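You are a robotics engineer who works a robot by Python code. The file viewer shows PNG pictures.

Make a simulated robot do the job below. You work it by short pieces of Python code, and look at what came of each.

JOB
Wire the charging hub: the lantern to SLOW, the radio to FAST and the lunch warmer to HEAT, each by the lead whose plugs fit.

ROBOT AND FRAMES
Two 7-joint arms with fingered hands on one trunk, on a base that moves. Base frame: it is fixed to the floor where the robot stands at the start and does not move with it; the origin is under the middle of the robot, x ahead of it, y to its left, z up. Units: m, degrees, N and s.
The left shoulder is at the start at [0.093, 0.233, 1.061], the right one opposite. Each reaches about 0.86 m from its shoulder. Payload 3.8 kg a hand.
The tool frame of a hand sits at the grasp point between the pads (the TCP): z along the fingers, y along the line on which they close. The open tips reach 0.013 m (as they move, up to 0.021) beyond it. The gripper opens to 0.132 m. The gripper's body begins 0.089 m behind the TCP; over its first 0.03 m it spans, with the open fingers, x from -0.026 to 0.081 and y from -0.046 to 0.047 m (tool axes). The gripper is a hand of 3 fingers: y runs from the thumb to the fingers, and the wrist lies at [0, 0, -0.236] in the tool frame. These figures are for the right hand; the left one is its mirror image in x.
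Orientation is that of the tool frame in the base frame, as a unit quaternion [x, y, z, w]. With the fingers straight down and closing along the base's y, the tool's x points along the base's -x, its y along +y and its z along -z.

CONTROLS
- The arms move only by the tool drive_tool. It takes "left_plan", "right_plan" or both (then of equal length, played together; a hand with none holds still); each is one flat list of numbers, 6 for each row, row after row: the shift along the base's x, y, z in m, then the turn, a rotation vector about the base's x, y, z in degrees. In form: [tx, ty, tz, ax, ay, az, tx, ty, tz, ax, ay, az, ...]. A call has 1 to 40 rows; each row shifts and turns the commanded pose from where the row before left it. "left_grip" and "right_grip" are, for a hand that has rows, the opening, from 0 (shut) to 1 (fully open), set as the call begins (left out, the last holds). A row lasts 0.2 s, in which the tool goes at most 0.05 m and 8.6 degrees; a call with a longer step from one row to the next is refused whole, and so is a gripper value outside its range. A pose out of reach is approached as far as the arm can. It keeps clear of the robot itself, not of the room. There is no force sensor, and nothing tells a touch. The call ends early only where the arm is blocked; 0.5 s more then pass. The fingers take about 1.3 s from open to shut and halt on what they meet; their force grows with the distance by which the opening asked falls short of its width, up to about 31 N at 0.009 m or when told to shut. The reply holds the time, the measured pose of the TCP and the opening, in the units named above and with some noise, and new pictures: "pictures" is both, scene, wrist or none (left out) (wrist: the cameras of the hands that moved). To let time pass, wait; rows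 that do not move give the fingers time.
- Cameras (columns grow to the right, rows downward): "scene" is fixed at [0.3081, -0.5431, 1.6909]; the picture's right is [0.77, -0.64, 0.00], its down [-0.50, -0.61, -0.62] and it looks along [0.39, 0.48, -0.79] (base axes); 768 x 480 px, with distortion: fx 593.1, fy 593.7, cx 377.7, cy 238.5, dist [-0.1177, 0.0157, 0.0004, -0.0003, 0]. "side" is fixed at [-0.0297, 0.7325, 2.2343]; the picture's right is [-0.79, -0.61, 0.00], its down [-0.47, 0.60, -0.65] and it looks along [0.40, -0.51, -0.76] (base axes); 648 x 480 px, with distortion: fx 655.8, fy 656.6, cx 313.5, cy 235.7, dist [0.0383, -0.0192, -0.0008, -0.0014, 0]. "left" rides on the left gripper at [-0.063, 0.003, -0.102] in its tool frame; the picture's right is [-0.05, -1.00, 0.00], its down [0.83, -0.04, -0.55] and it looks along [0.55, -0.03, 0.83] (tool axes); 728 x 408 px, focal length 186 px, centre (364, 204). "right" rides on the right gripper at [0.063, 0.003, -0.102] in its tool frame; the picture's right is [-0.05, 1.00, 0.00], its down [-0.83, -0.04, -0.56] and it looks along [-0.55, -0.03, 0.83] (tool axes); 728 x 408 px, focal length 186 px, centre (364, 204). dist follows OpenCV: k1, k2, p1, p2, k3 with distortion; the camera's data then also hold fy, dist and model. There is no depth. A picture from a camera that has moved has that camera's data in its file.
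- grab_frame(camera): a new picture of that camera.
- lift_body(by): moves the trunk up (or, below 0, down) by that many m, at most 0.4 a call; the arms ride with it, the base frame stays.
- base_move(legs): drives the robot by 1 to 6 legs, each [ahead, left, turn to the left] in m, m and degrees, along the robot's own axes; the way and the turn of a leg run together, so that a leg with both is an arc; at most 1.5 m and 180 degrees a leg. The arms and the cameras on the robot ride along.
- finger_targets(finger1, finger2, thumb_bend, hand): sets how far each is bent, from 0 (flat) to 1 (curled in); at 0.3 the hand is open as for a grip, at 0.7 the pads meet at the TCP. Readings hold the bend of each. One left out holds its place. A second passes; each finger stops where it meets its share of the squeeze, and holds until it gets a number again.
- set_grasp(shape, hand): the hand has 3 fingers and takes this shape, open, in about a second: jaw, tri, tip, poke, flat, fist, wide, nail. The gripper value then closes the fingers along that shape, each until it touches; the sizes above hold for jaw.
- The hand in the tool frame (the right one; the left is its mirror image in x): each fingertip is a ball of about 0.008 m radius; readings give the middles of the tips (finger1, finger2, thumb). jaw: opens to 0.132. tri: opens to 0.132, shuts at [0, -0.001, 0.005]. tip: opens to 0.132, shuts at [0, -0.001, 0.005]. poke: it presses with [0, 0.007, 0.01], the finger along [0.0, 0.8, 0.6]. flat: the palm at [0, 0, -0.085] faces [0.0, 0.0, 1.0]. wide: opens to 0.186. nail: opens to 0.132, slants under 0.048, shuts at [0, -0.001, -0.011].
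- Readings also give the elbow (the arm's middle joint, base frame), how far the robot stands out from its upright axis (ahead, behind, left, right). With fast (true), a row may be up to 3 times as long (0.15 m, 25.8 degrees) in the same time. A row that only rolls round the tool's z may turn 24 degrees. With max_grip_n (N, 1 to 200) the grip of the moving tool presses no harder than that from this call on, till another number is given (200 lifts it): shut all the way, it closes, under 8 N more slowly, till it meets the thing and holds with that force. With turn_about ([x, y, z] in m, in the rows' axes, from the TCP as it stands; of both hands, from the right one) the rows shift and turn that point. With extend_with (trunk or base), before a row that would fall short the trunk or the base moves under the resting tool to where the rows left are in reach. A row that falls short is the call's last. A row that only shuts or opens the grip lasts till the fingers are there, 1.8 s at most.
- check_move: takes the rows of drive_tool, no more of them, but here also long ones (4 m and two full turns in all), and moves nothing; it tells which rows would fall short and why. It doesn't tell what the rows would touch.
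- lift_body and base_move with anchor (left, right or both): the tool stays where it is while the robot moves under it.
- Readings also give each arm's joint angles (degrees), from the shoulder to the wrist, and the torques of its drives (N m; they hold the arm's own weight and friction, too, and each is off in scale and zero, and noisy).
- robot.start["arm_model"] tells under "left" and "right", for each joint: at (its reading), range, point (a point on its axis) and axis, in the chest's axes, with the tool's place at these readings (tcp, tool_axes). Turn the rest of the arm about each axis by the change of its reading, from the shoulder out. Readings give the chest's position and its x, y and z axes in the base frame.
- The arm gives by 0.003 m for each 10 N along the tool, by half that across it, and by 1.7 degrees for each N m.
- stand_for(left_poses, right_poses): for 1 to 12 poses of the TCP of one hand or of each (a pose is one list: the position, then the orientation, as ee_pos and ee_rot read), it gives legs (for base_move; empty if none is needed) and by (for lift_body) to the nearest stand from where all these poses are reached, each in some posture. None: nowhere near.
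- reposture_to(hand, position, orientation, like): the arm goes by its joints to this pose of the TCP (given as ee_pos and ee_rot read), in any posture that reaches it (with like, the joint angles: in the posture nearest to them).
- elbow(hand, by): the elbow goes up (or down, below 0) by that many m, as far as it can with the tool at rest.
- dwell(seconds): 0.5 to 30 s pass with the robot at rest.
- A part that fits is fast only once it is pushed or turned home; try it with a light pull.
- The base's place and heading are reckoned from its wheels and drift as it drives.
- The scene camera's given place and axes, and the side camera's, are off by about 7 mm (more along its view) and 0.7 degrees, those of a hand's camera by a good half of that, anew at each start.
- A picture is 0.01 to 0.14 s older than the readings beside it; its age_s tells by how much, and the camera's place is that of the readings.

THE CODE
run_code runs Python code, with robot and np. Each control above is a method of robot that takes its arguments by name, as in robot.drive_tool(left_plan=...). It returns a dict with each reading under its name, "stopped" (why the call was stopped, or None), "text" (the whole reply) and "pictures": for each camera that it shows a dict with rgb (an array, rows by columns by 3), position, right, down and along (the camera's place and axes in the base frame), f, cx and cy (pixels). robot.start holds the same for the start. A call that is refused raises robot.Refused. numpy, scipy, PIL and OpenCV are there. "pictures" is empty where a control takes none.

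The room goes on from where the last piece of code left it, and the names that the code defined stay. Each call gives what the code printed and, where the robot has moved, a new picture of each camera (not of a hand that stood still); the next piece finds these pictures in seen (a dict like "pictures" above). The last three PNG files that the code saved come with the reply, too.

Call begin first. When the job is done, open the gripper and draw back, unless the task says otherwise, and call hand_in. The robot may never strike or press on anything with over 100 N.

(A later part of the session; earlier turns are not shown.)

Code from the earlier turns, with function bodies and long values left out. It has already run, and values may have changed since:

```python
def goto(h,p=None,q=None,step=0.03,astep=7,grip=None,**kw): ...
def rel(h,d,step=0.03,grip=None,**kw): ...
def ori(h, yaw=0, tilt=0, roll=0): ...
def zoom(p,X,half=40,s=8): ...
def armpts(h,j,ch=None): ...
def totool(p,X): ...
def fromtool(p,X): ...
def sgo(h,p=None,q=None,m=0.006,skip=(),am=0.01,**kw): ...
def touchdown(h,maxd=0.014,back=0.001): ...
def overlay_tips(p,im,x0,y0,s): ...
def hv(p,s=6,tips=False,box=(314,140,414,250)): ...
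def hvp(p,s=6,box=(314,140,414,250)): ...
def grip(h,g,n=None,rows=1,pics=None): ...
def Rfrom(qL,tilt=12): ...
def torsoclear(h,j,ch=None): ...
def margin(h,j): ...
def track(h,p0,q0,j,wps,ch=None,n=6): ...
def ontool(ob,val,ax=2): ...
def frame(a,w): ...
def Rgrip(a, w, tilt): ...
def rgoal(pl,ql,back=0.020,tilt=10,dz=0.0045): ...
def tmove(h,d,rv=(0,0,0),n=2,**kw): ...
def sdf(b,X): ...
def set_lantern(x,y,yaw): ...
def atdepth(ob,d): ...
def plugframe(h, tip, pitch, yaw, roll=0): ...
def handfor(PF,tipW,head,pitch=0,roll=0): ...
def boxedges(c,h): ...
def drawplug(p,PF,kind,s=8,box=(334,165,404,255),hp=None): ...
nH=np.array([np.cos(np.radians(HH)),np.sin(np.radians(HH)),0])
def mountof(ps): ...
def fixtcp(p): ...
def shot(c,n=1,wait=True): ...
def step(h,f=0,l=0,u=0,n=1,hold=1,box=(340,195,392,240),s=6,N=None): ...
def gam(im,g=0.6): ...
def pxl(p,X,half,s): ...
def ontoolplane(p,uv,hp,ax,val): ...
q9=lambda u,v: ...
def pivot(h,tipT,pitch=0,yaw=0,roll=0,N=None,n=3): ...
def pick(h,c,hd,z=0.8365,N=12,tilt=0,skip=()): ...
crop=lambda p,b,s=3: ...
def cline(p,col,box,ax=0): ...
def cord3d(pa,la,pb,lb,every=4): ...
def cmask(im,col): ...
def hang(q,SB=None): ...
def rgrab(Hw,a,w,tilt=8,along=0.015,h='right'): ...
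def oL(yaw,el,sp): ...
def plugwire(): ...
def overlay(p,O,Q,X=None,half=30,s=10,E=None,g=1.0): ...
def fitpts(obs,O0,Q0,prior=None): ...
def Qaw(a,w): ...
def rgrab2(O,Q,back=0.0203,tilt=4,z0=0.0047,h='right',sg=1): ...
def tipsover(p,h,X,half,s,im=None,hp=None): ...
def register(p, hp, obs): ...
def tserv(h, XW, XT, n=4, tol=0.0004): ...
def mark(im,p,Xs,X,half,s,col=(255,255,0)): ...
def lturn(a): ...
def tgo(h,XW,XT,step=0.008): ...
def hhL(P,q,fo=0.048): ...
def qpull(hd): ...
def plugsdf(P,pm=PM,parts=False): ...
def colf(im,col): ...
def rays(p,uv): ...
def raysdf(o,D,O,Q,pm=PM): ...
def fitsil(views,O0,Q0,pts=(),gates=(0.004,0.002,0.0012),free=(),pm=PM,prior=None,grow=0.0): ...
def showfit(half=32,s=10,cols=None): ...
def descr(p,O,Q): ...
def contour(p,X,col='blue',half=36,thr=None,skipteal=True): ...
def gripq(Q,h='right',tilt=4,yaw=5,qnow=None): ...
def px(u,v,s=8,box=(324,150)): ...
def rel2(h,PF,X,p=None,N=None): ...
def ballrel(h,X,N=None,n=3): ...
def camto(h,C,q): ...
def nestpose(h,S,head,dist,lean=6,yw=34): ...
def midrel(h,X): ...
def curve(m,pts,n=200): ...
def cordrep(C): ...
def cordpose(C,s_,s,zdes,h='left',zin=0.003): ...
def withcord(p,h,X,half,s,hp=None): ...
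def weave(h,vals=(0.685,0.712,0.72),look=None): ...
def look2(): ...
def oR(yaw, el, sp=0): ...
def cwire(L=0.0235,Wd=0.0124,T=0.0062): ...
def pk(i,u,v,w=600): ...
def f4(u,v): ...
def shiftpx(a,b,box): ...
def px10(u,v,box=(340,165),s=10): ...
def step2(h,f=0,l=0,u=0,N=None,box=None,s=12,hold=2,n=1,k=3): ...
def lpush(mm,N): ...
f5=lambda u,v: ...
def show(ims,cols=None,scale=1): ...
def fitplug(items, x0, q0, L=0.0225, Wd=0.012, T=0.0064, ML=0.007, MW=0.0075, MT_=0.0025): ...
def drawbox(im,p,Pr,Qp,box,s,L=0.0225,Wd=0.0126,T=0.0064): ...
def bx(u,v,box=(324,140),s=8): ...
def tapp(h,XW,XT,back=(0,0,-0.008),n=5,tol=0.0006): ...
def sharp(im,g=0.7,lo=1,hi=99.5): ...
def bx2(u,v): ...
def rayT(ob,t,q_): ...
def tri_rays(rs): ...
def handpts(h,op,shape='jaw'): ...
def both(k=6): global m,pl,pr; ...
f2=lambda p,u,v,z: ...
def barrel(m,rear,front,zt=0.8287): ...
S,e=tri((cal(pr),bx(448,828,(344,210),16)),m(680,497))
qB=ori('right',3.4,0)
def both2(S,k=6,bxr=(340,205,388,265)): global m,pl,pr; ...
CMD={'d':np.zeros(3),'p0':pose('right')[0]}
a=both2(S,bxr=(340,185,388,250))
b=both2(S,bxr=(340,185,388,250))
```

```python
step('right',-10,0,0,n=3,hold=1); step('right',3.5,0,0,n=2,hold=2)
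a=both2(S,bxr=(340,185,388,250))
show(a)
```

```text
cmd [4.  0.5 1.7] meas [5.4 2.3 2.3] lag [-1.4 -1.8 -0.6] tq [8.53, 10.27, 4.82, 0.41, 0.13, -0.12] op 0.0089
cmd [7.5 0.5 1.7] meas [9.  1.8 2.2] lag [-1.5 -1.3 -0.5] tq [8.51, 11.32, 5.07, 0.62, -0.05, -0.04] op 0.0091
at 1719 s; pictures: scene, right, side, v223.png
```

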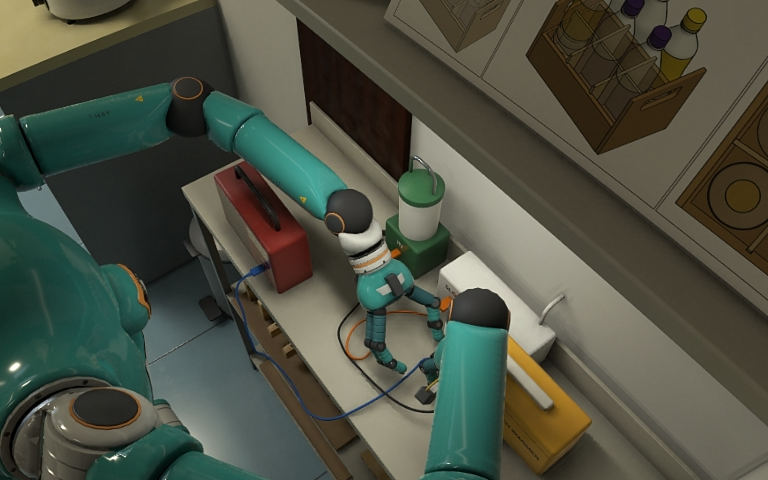

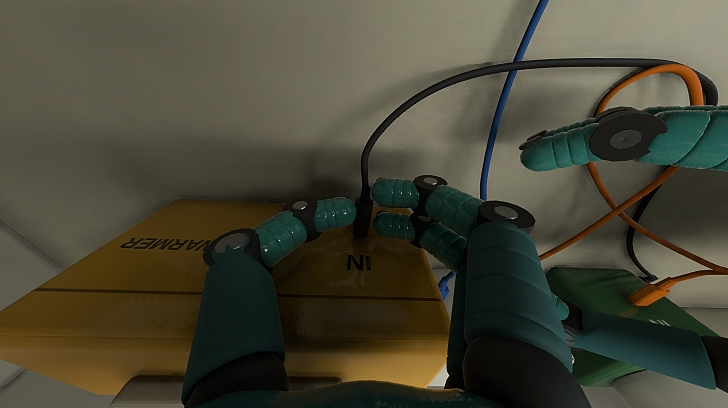

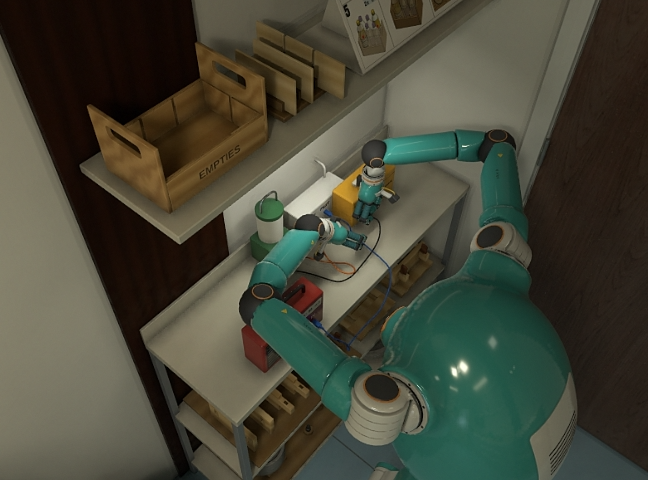

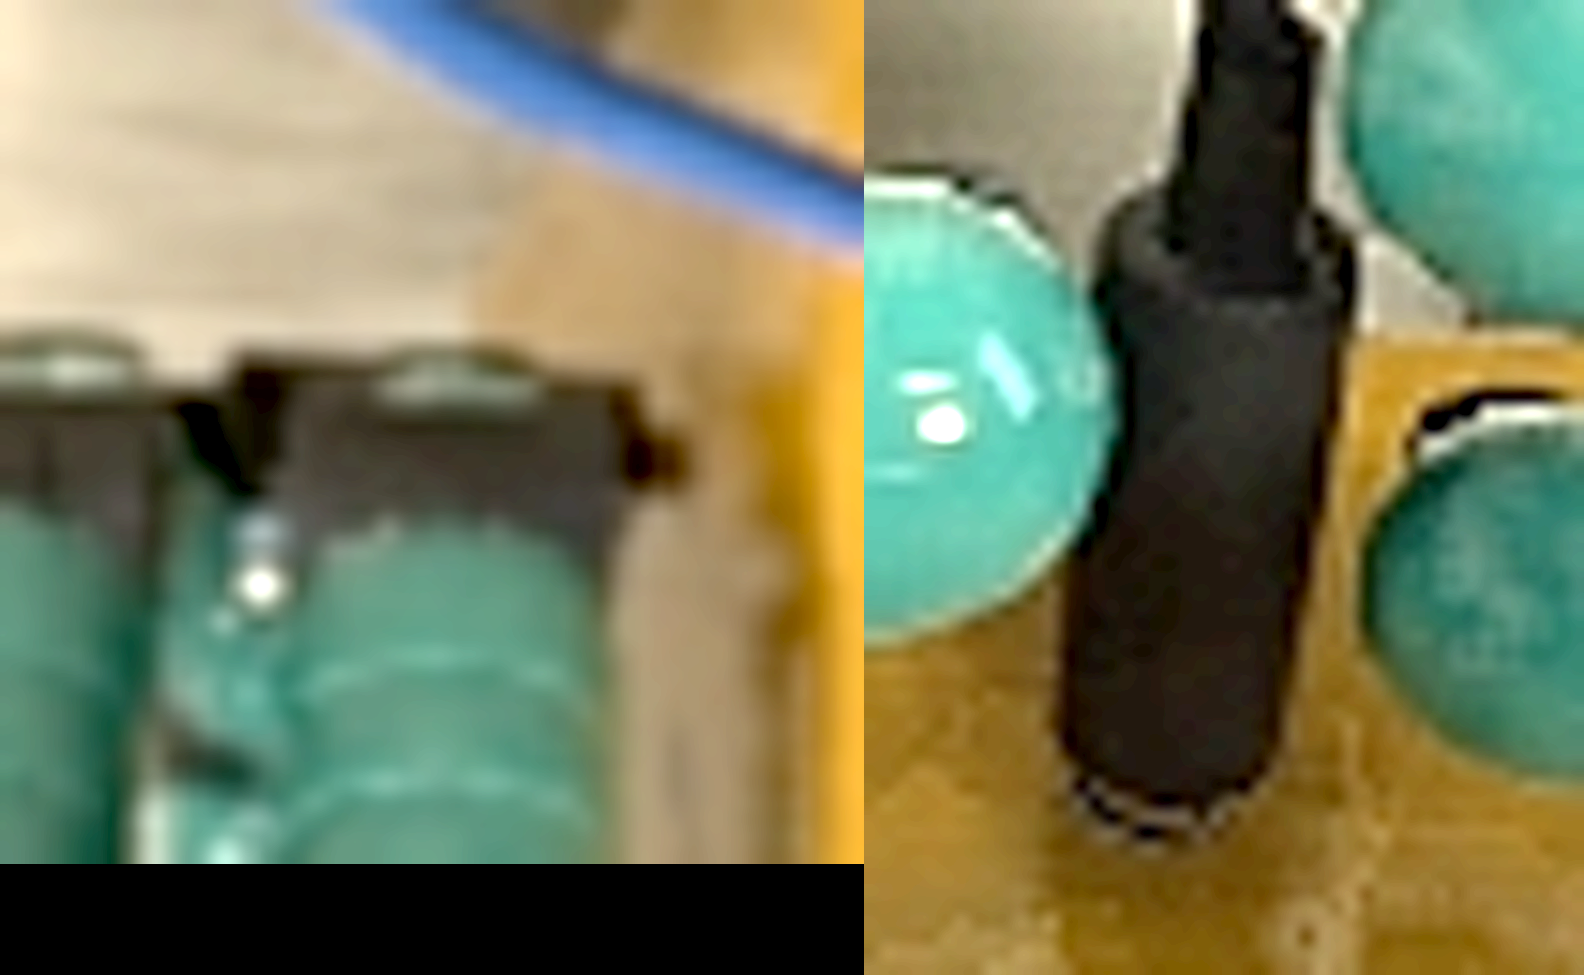

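```python
step('right',0,0,-1.8,n=1,hold=2)
grip('right',0,5); grip('right',0,15)
a=both2(S,bxr=(340,185,388,250))
show(a)
```

```text
cmd [ 7.5  0.5 -0.1] meas [ 9.3  0.7 -0.8] lag [-1.8 -0.2  0.7] tq [8.44, 9.84, 4.81, 0.33, -0.02, -0.09] op 0.0091
grip 0.0044 [[0.0121, 0.0091, -0.0109], [-0.012, 0.0086, -0.011], [0.0, -0.0132, -0.012]] [0.74, 0.74, 0.58]
grip 0.0032 [[0.0125, 0.0089, -0.0109], [-0.0119, 0.0086, -0.0109], [-0.0008, -0.0124, -0.0126]] [0.74, 0.74, 0.89]
at 1723 s; pictures: scene, right, side, v224.png
```

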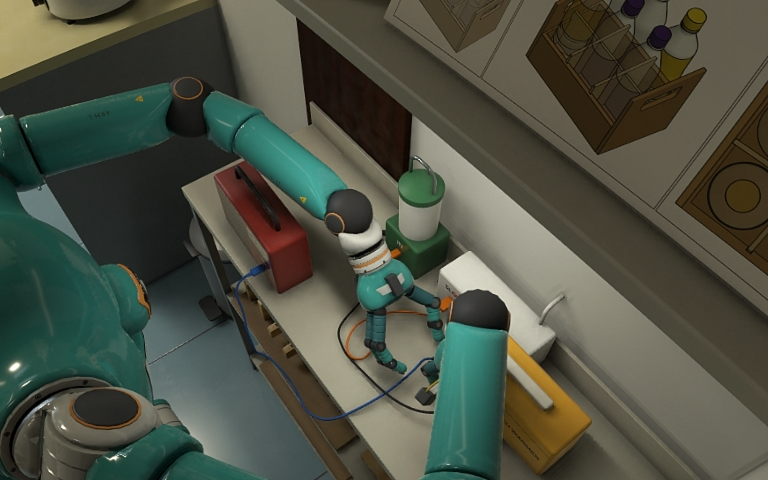

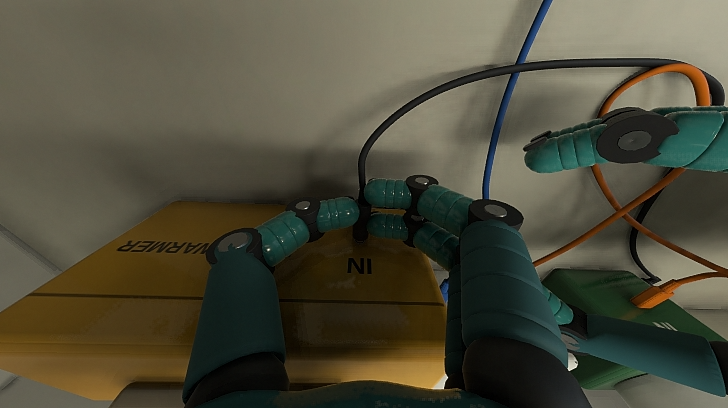

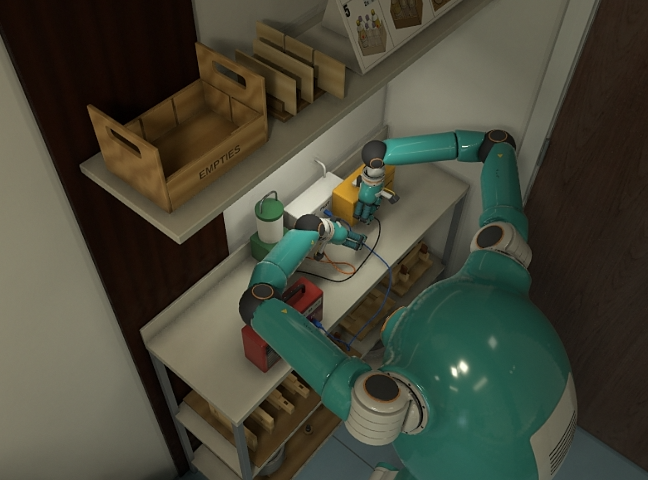

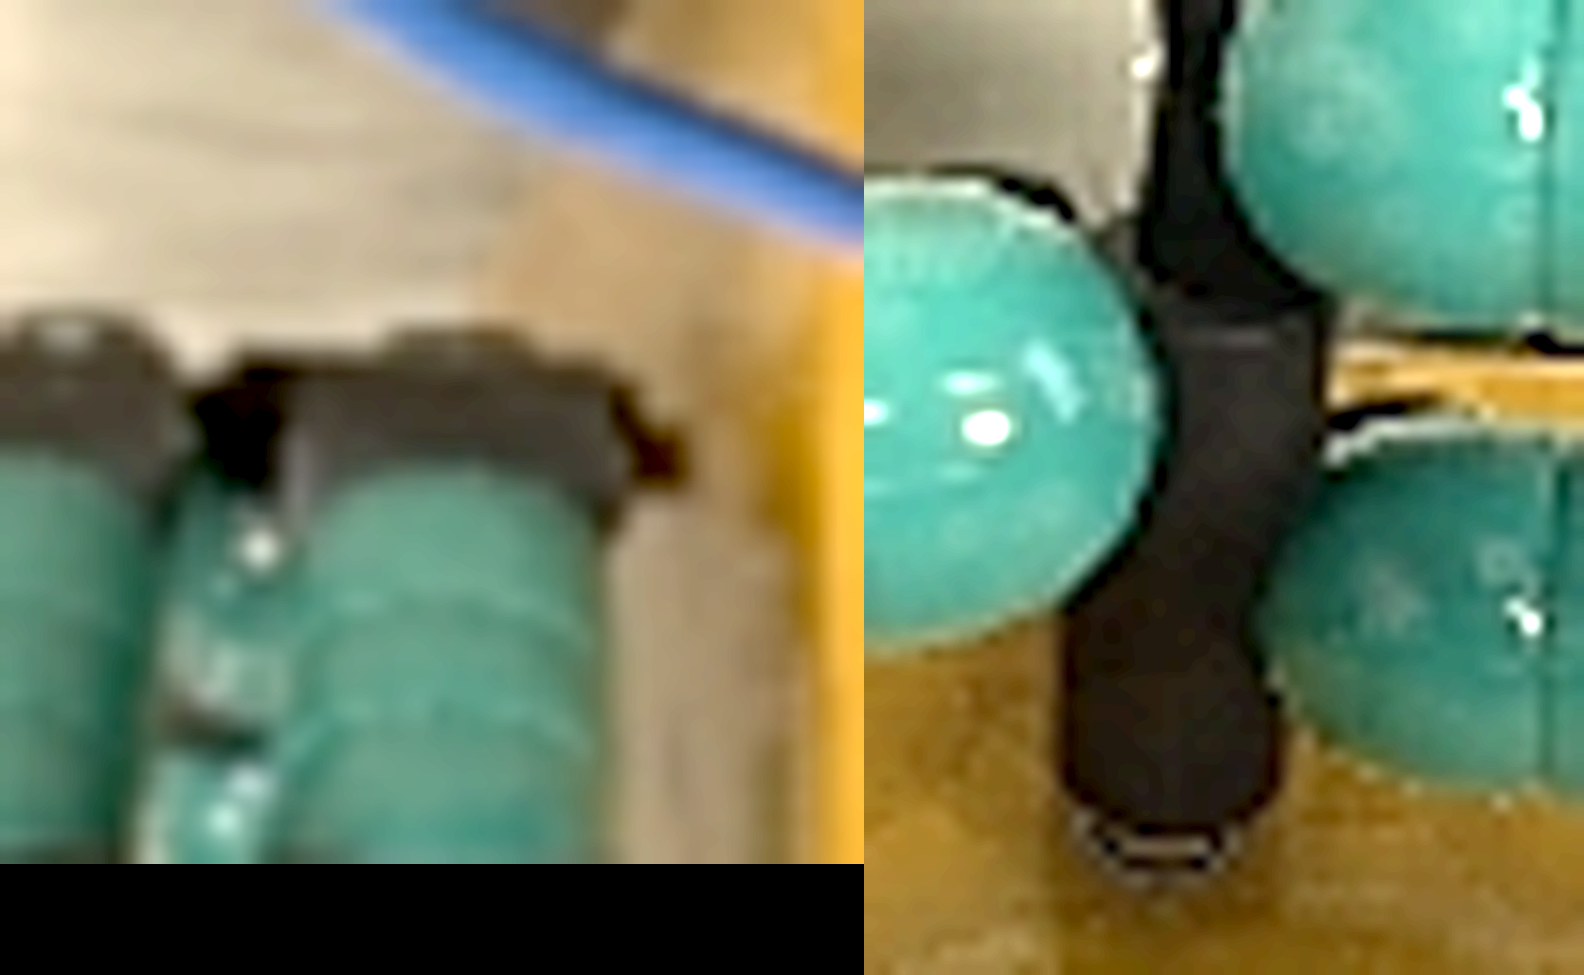

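```python
step('right',1.5,0,1.2,n=1,hold=1); step('right',2,0,0.3,n=1,hold=1); step('right',2,0,0,n=1,hold=1); step('right',2,0,0,n=1,hold=2)
a=both2(S,bxr=(340,185,388,250))
show(a)
```

```text
cmd [9.  0.5 1.1] meas [ 9.3  0.4 -0.3] lag [-0.3  0.1  1.4] tq [10.04, 10.55, 5.76, -0.16, -0.49, 0.29] op 0.0033
cmd [11.   0.5  1.4] meas [ 8.8  0.9 -0.1] lag [ 2.2 -0.4  1.5] tq [10.92, 10.1, 6.31, -0.59, -1.24, 0.87] op 0.0032
cmd [13.   0.5  1.4] meas [10.4  1.7 -0.7] lag [ 2.6 -1.2  2.1] tq [11.32, 9.53, 6.29, -1.27, -1.22, 0.86] op 0.0029
cmd [15.   0.5  1.4] meas [12.7  1.3  0. ] lag [ 2.3 -0.8  1.4] tq [11.7, 9.28, 6.47, -0.95, -1.19, 0.96] op 0.0029
at 1726 s; pictures: scene, right, side, v225.png
```

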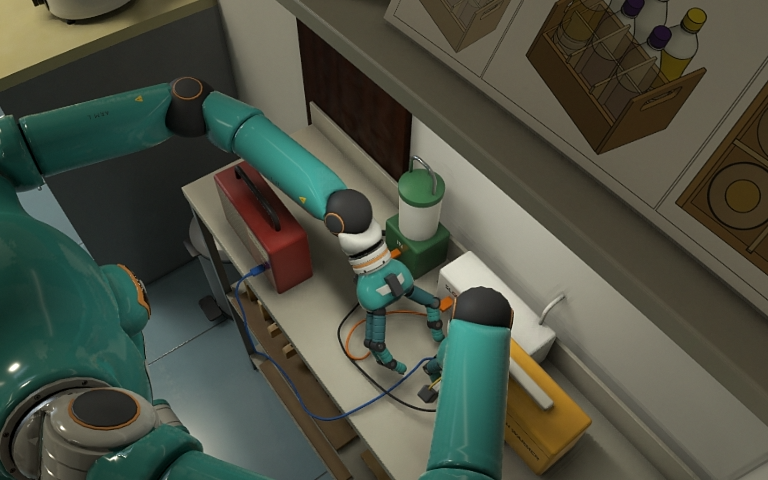

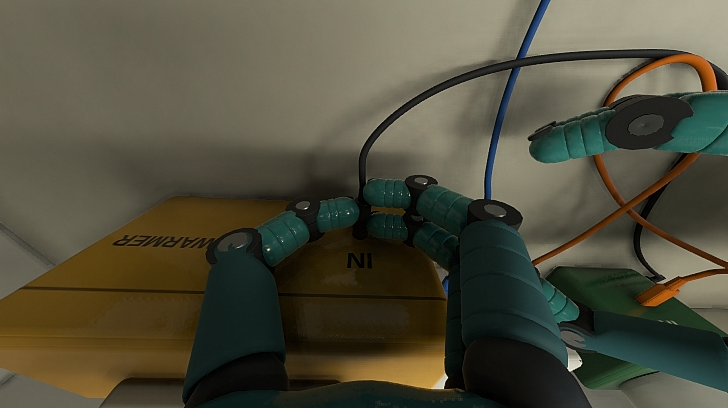

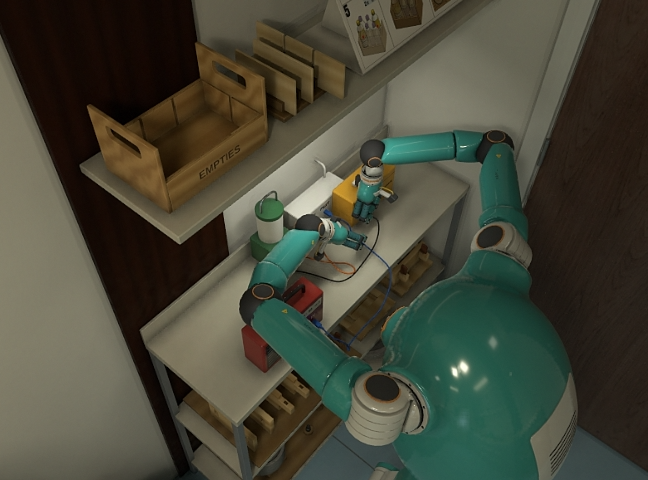

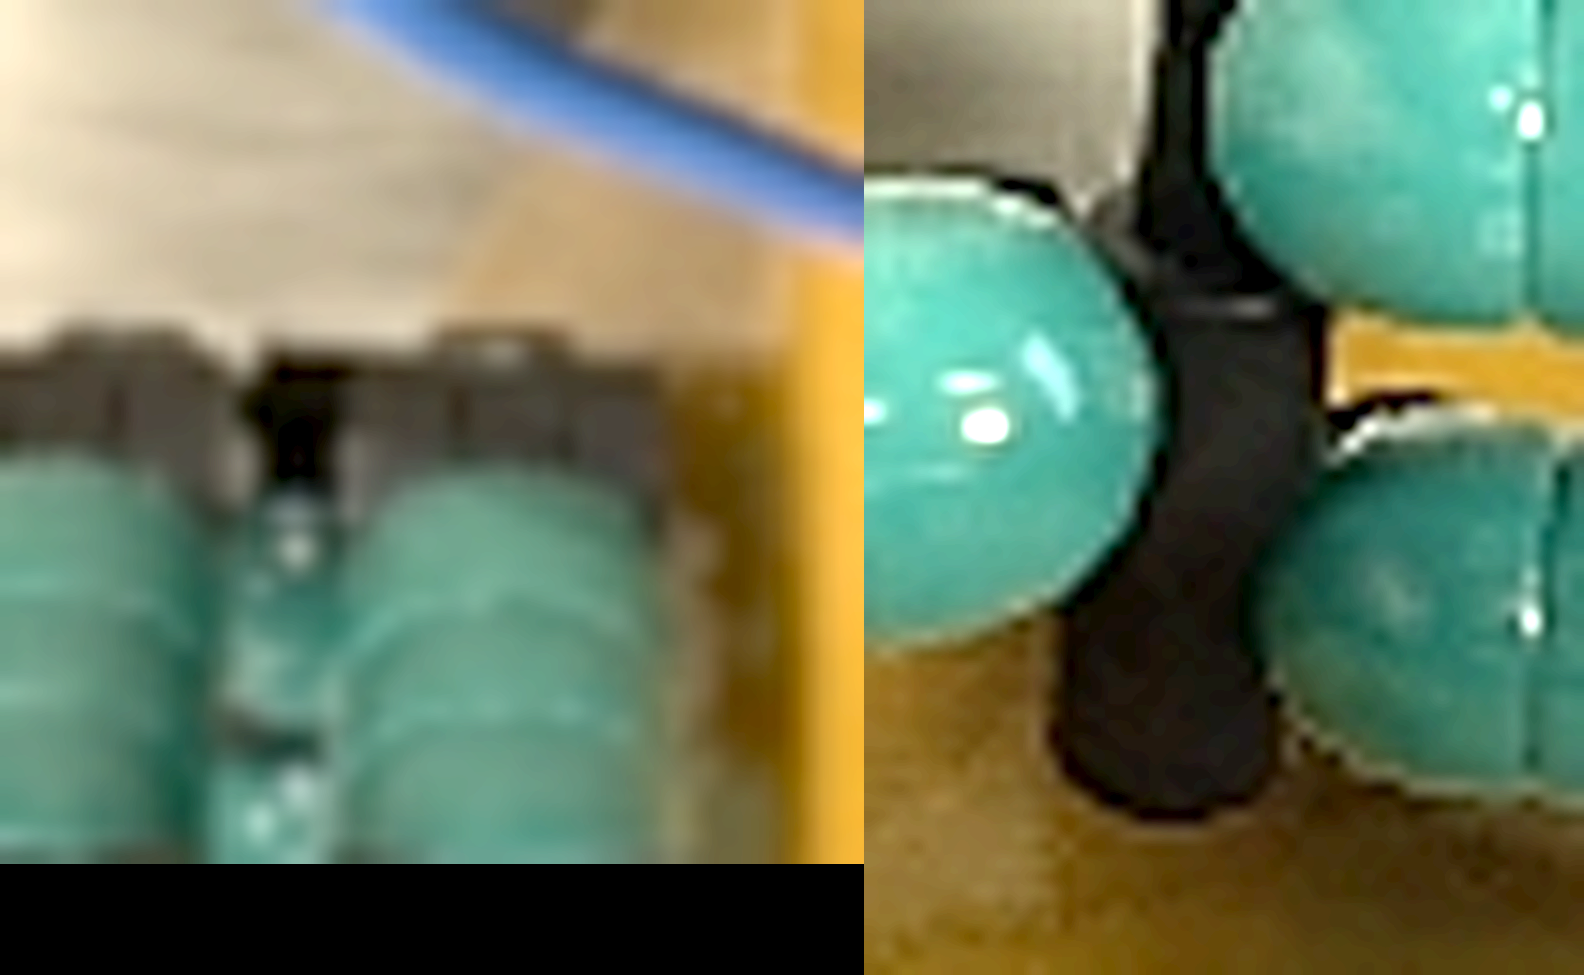

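```python
step('right',1.5,0,0.3,n=1,hold=1); step('right',1.5,0,0,n=1,hold=2)
a=both2(S,bxr=(340,185,388,250))
show(a)
```

```text
cmd [16.5  0.5  1.7] meas [13.1  1.2  0. ] lag [ 3.4 -0.7  1.7] tq [11.98, 9.82, 6.55, -1.14, -1.3, 1.05] op 0.0029
cmd [18.   0.5  1.7] meas [12.6 -0.8  0.1] lag [5.4 1.3 1.6] tq [11.93, 9.97, 6.75, -1.43, -1.73, 1.4] op 0.0027
at 1728 s; pictures: scene, side, v226.png
```

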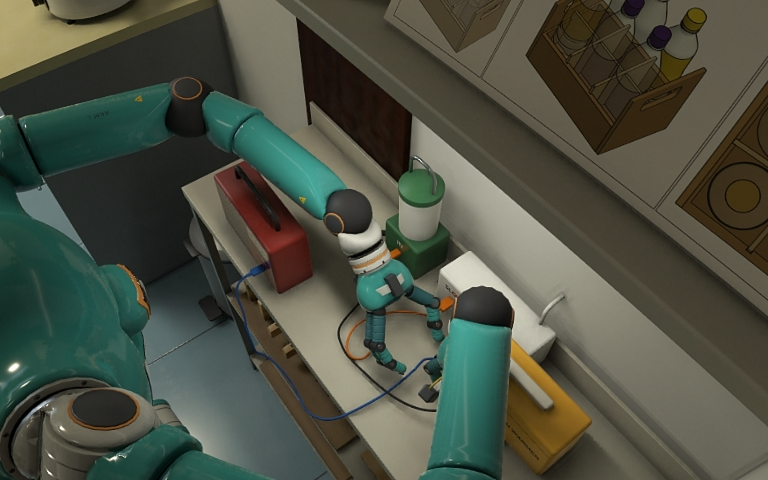

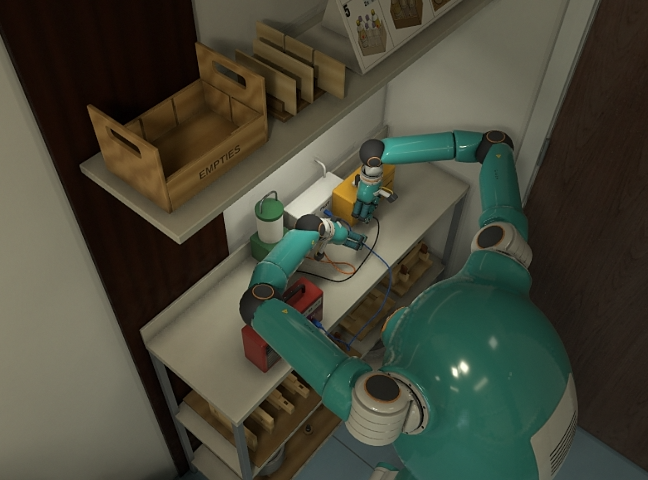

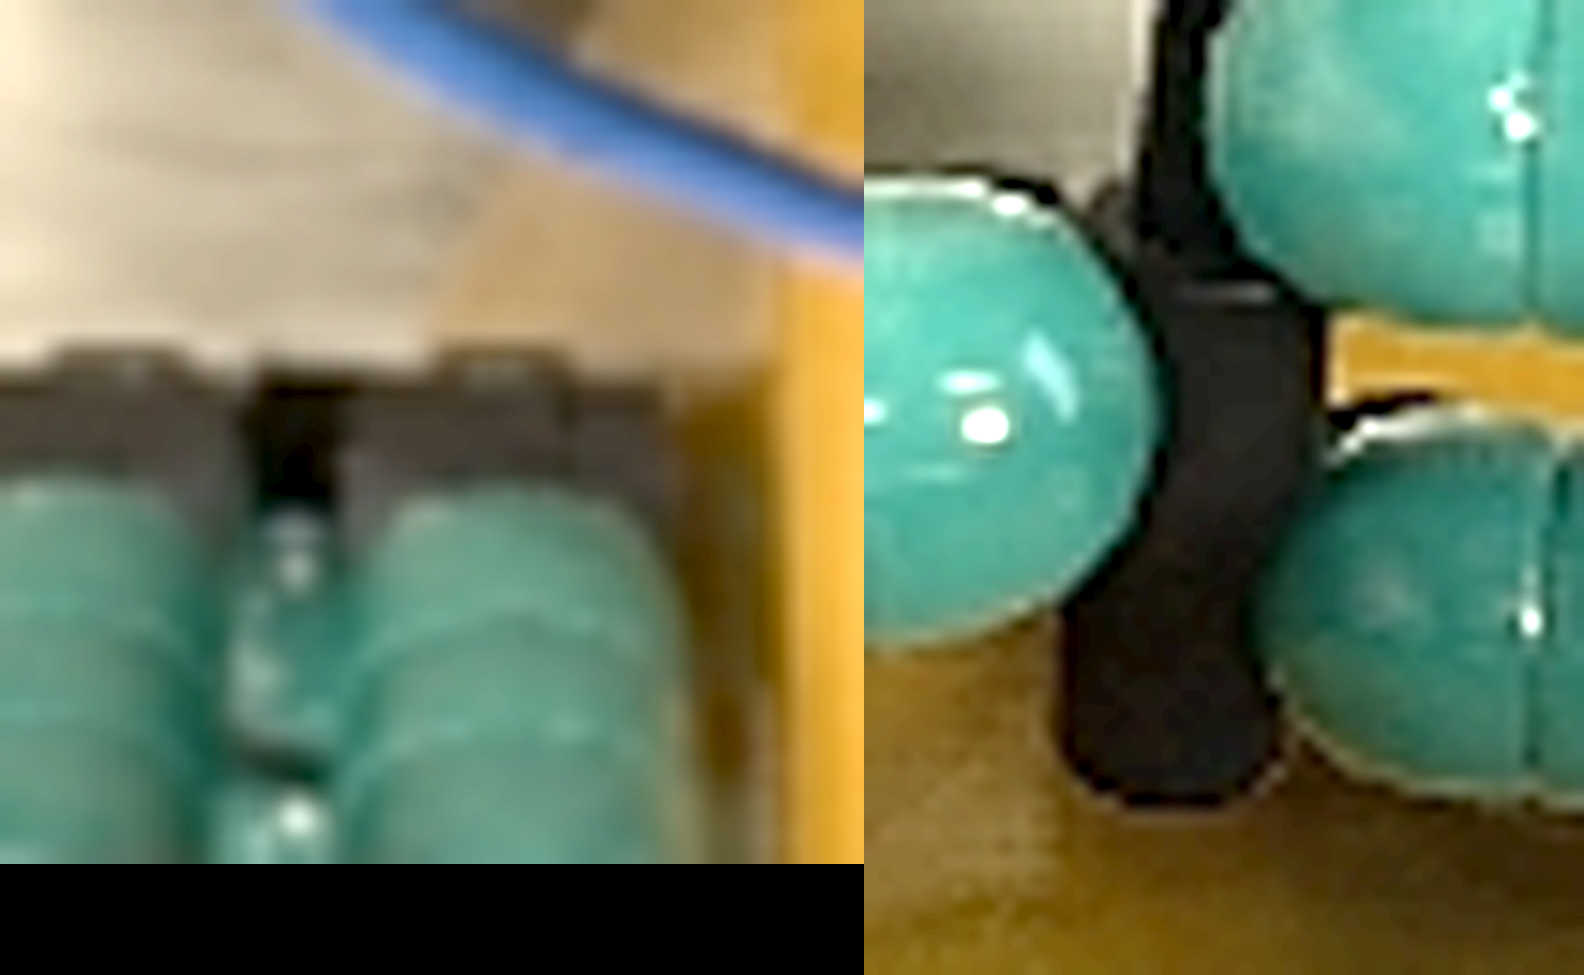

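```python
step('right',-3,0,0,n=1,hold=1); step('right',-2.5,0,0,n=1,hold=1)
grip('right',0.2,5)
rel('right',(-0.012,0,0.0)); rel('right',(0,0,0.035))
sgo('left',(0.640,-0.250,0.868),ori('left',-92,45),step=0.01)
pl=shot('left',8); pr=shot('right',4)
im,m=zoom(pl,S-nH*0.015,26,18)
show([sharp(im),sharp(zoom(pr,S-nH*0.012,30,14)[0])])
```

```text
cmd [15.   0.5  1.7] meas [12.5 -0.6  0.3] lag [2.5 1.1 1.4] tq [11.52, 9.57, 6.83, -0.51, -0.9, 0.99] op 0.0025
cmd [12.5  0.5  1.7] meas [12.3  1.8  1.4] lag [ 0.2 -1.3  0.3] tq [9.84, 10.63, 5.99, 0.13, -0.35, 0.41] op 0.0024
grip 0.0268 [[0.0115, 0.022, -0.0113], [-0.0123, 0.0215, -0.0106], [0.0, -0.0231, -0.0124]] [0.67, 0.67, 0.5]
at 1735 s; pictures: scene, right, left, side, v227.png
```

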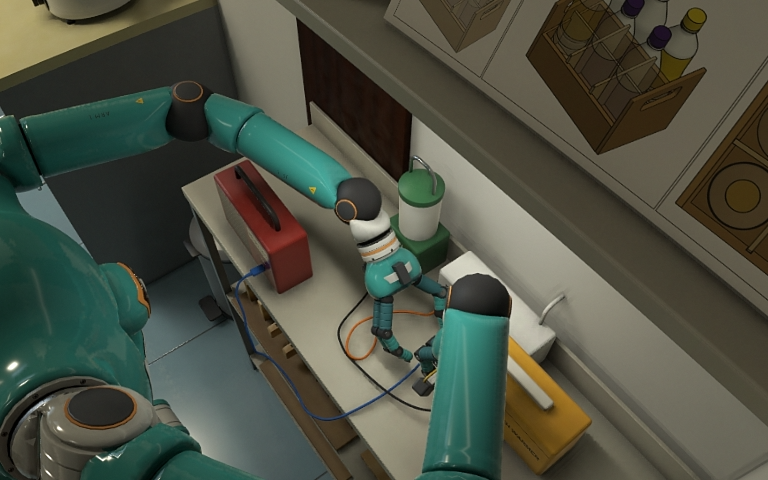

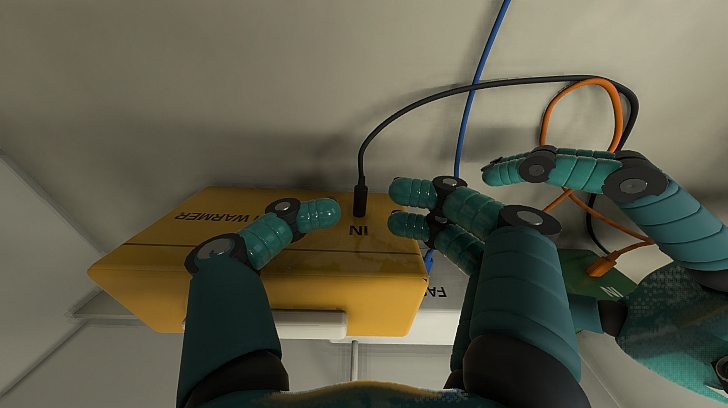

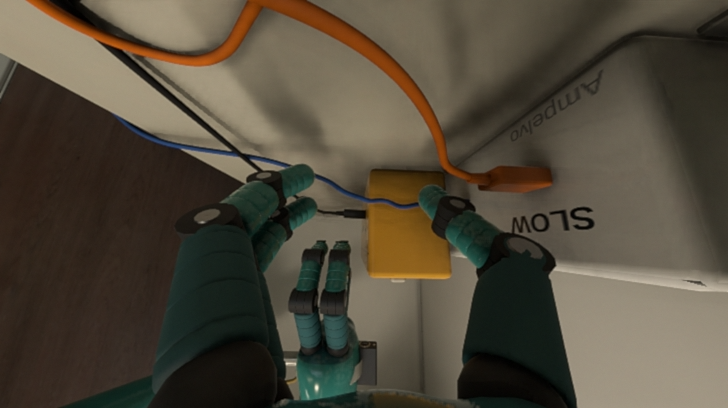

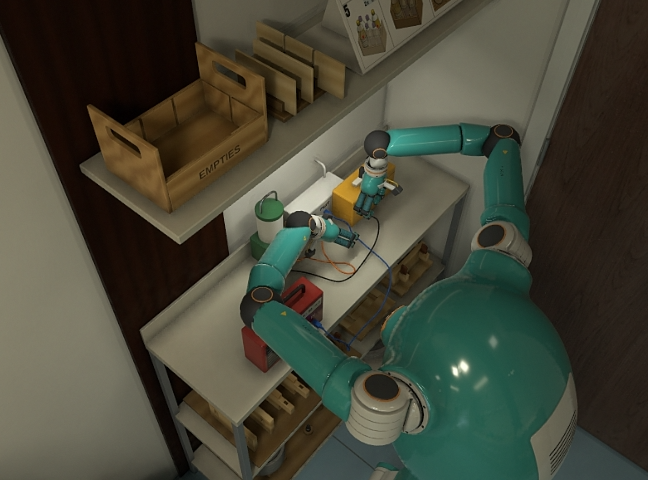

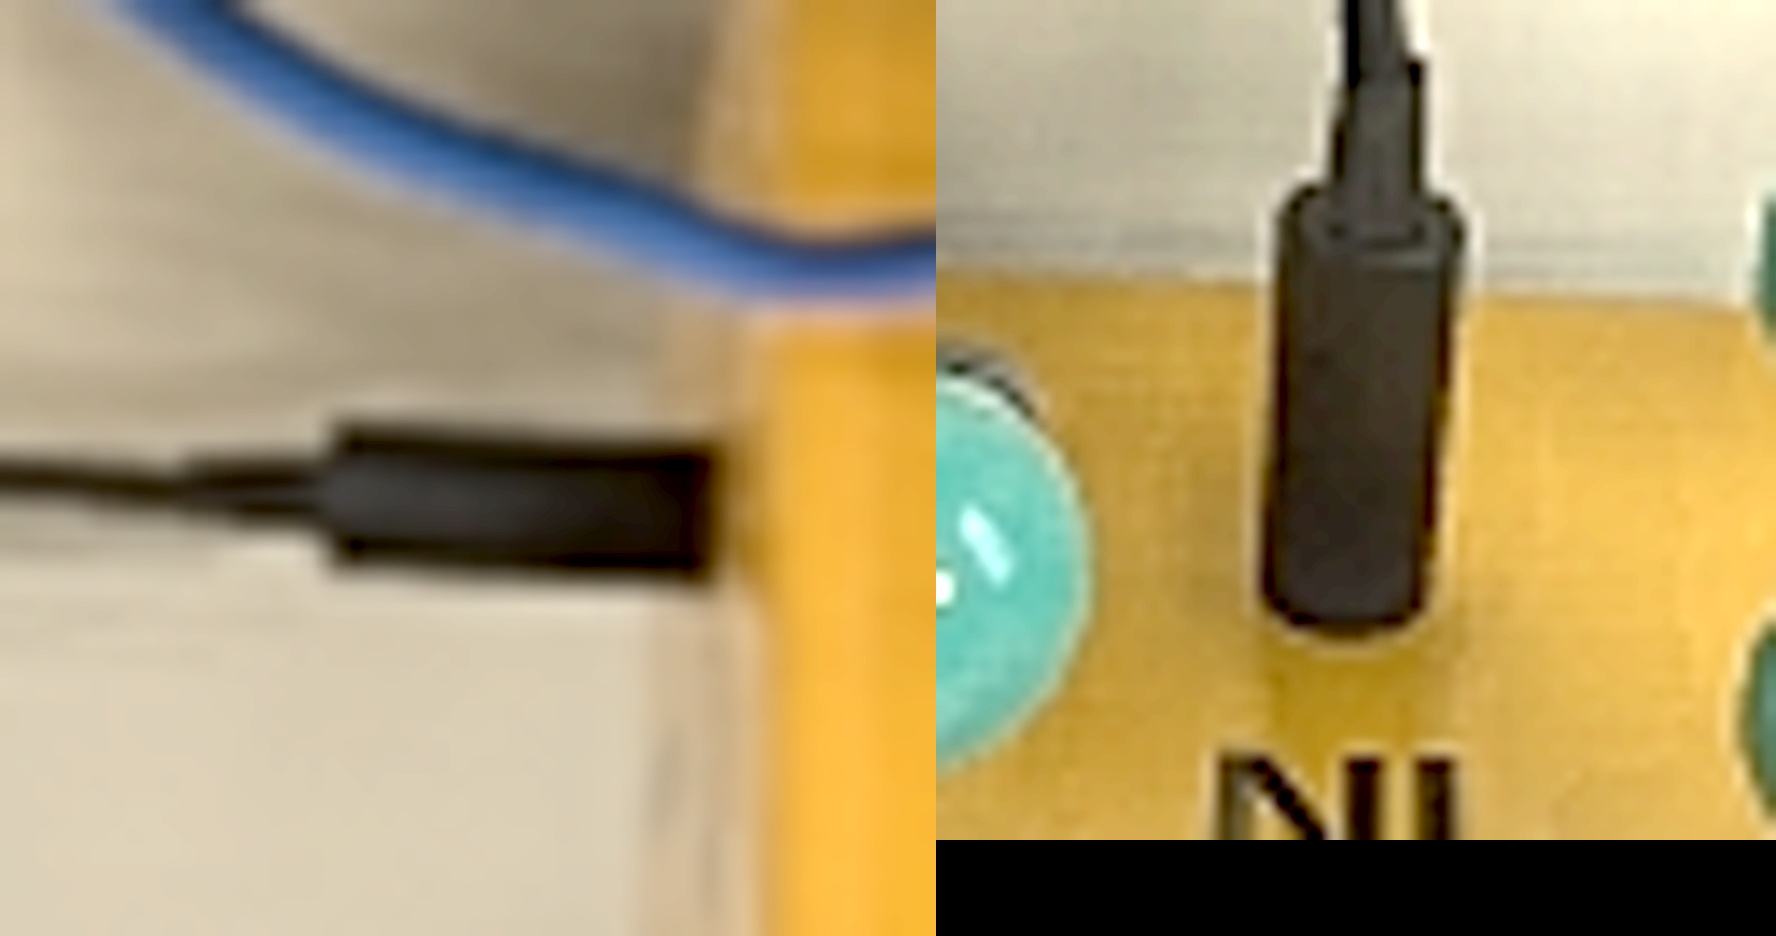

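```python
sgo('left',(0.628,-0.250,0.868),ori('left',-90,45),step=0.01)
p0=CMD['p0']+nH*0.008+np.array([0,0.0008,0.0002])
goto('right',p0-nH*0.008+[0,0,0.02],qB,step=0.008); goto('right',p0-nH*0.008,qB,step=0.005); goto('right',p0,qB,step=0.002)
CMD['d']=np.array([8,0.8,0.2]); step('right',0,0,0,hold=1)
show(both2(S,bxr=(340,185,388,250)))
```

```text
cmd [8.  0.8 0.2] meas [ 8.1  0.8 -2. ] lag [-0.1  0.   2.2] tq [8.68, 10.34, 4.95, 0.38, -0.12, -0.1] op 0.0268
at 1741 s; pictures: scene, right, left, side, v228.png
```

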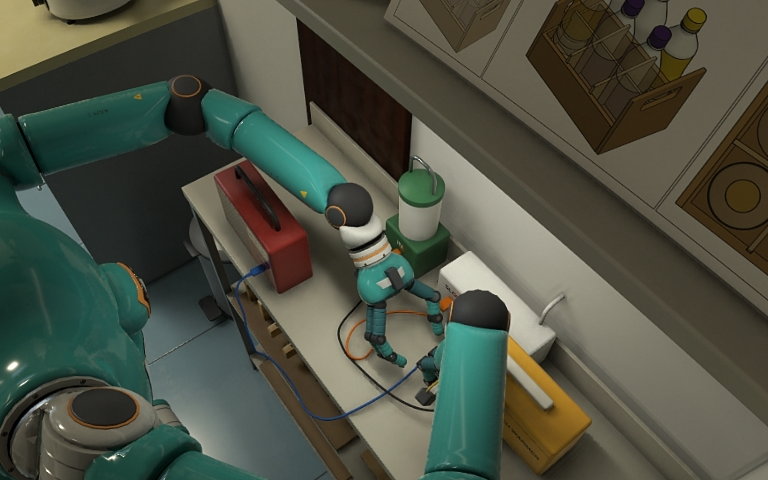

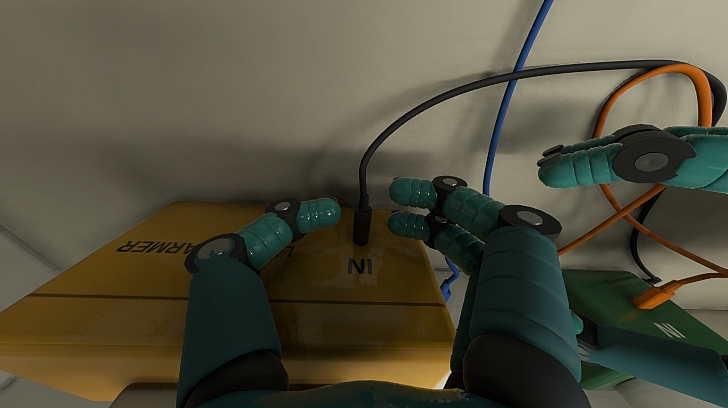

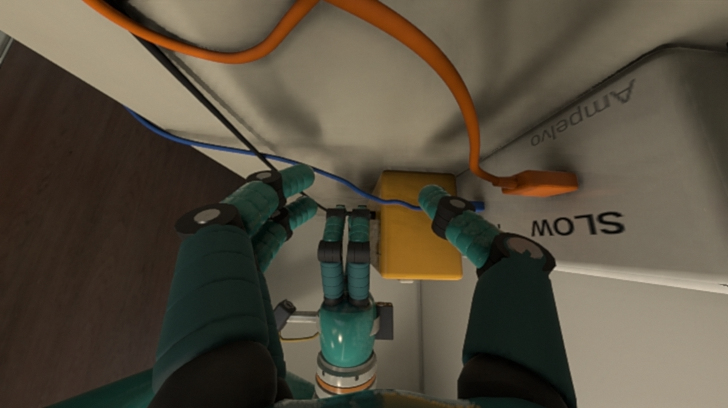

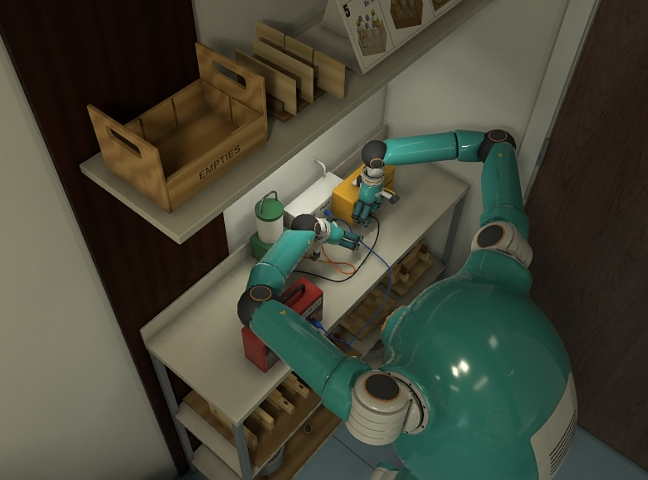

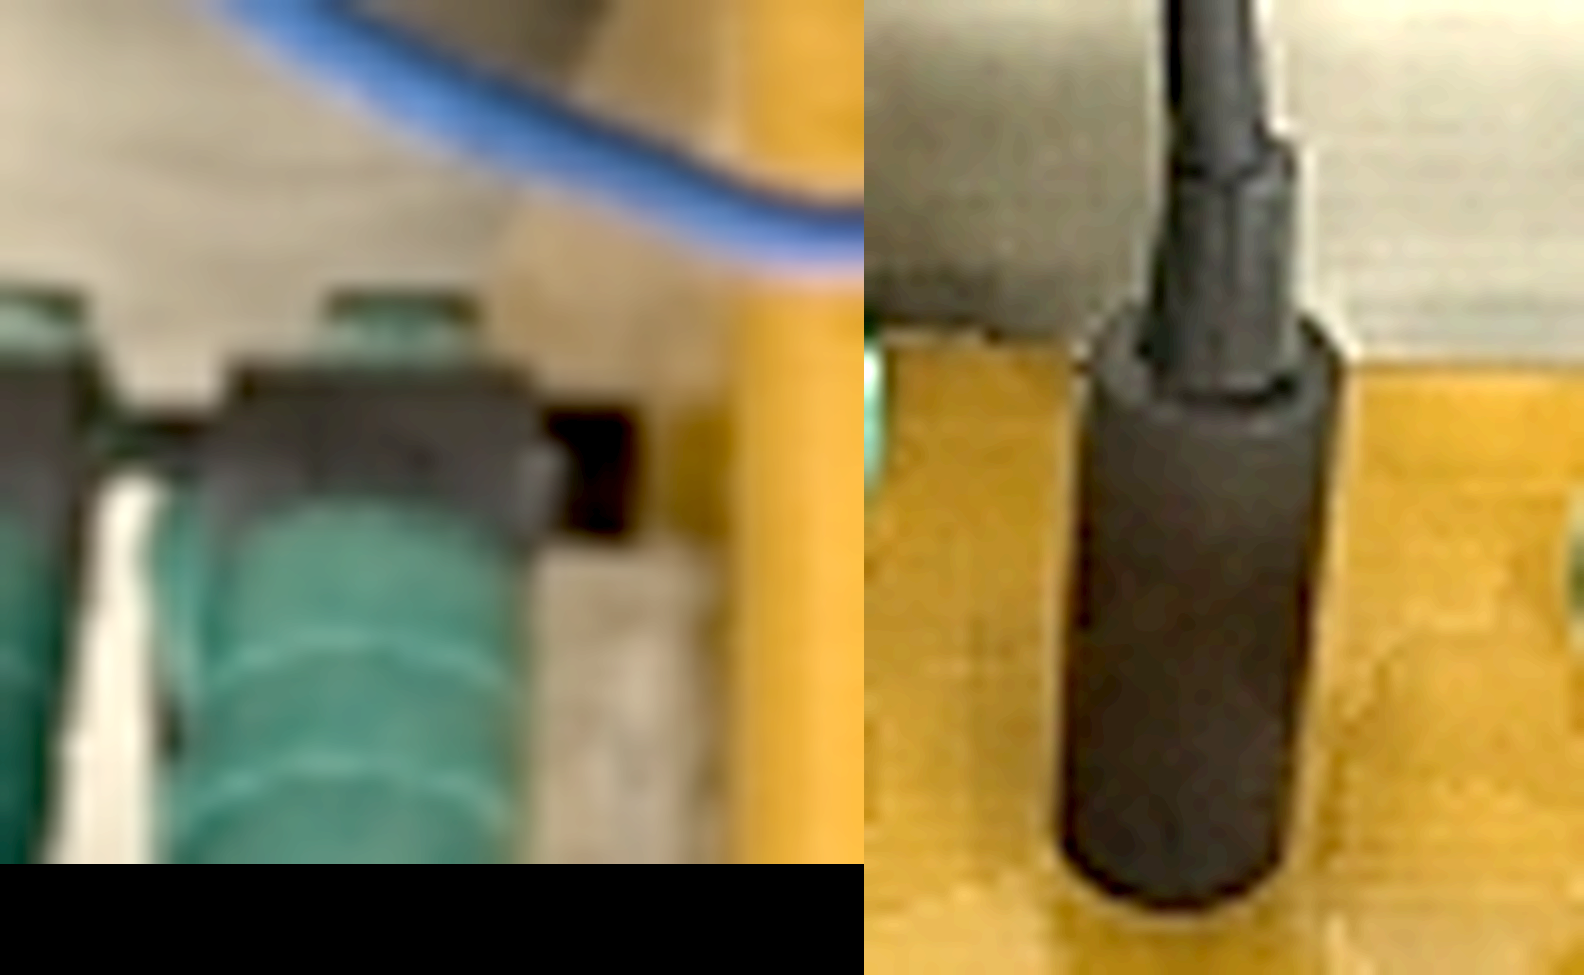

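```python
step('right',2.5,0,2,n=2,hold=2)
grip('right',0,5); grip('right',0,20)
a=both2(S,bxr=(340,185,388,250))
for i in range(4): step('right',1.6,0,0.1,n=1,hold=1)
b=both2(S,bxr=(340,185,388,250))
show([a[1],b[1]])
```

```text
cmd [10.5  0.8  2.2] meas [11.3 -0.7  2.1] lag [-0.8  1.5  0.1] tq [8.93, 10.46, 4.85, 0.78, -0.13, -0.08] op 0.0268
grip 0.0026 [[0.0118, 0.0078, -0.0121], [-0.0121, 0.0091, -0.0112], [0.0002, -0.0133, -0.0121]] [0.75, 0.74, 0.58]
grip 0.0023 [[0.0127, 0.0076, -0.011], [-0.012, 0.0085, -0.0101], [0.0002, -0.0133, -0.0121]] [0.75, 0.74, 0.89]
cmd [12.1  0.8  2.3] meas [10.7  0.5  1.6] lag [1.4 0.3 0.7] tq [9.82, 10.44, 5.27, -0.24, -0.59, 0.5] op 0.0015
cmd [13.7  0.8  2.4] meas [10.8  0.5  1.5] lag [2.9 0.3 0.9] tq [10.23, 9.75, 5.82, -0.44, -0.95, 0.7] op 0.0014
cmd [15.3  0.8  2.5] meas [11.7 -0.4  0. ] lag [3.6 1.2 2.5] tq [11.51, 9.93, 6.25, -1.4, -1.67, 1.1] op 0.0013
cmd [16.9  0.8  2.6] meas [12.  -0.5 -0.3] lag [4.9 1.3 2.9] tq [12.03, 9.76, 6.8, -1.89, -2.27, 1.58] op 0.0013
at 1750 s; pictures: scene, right, side, v229.png
```

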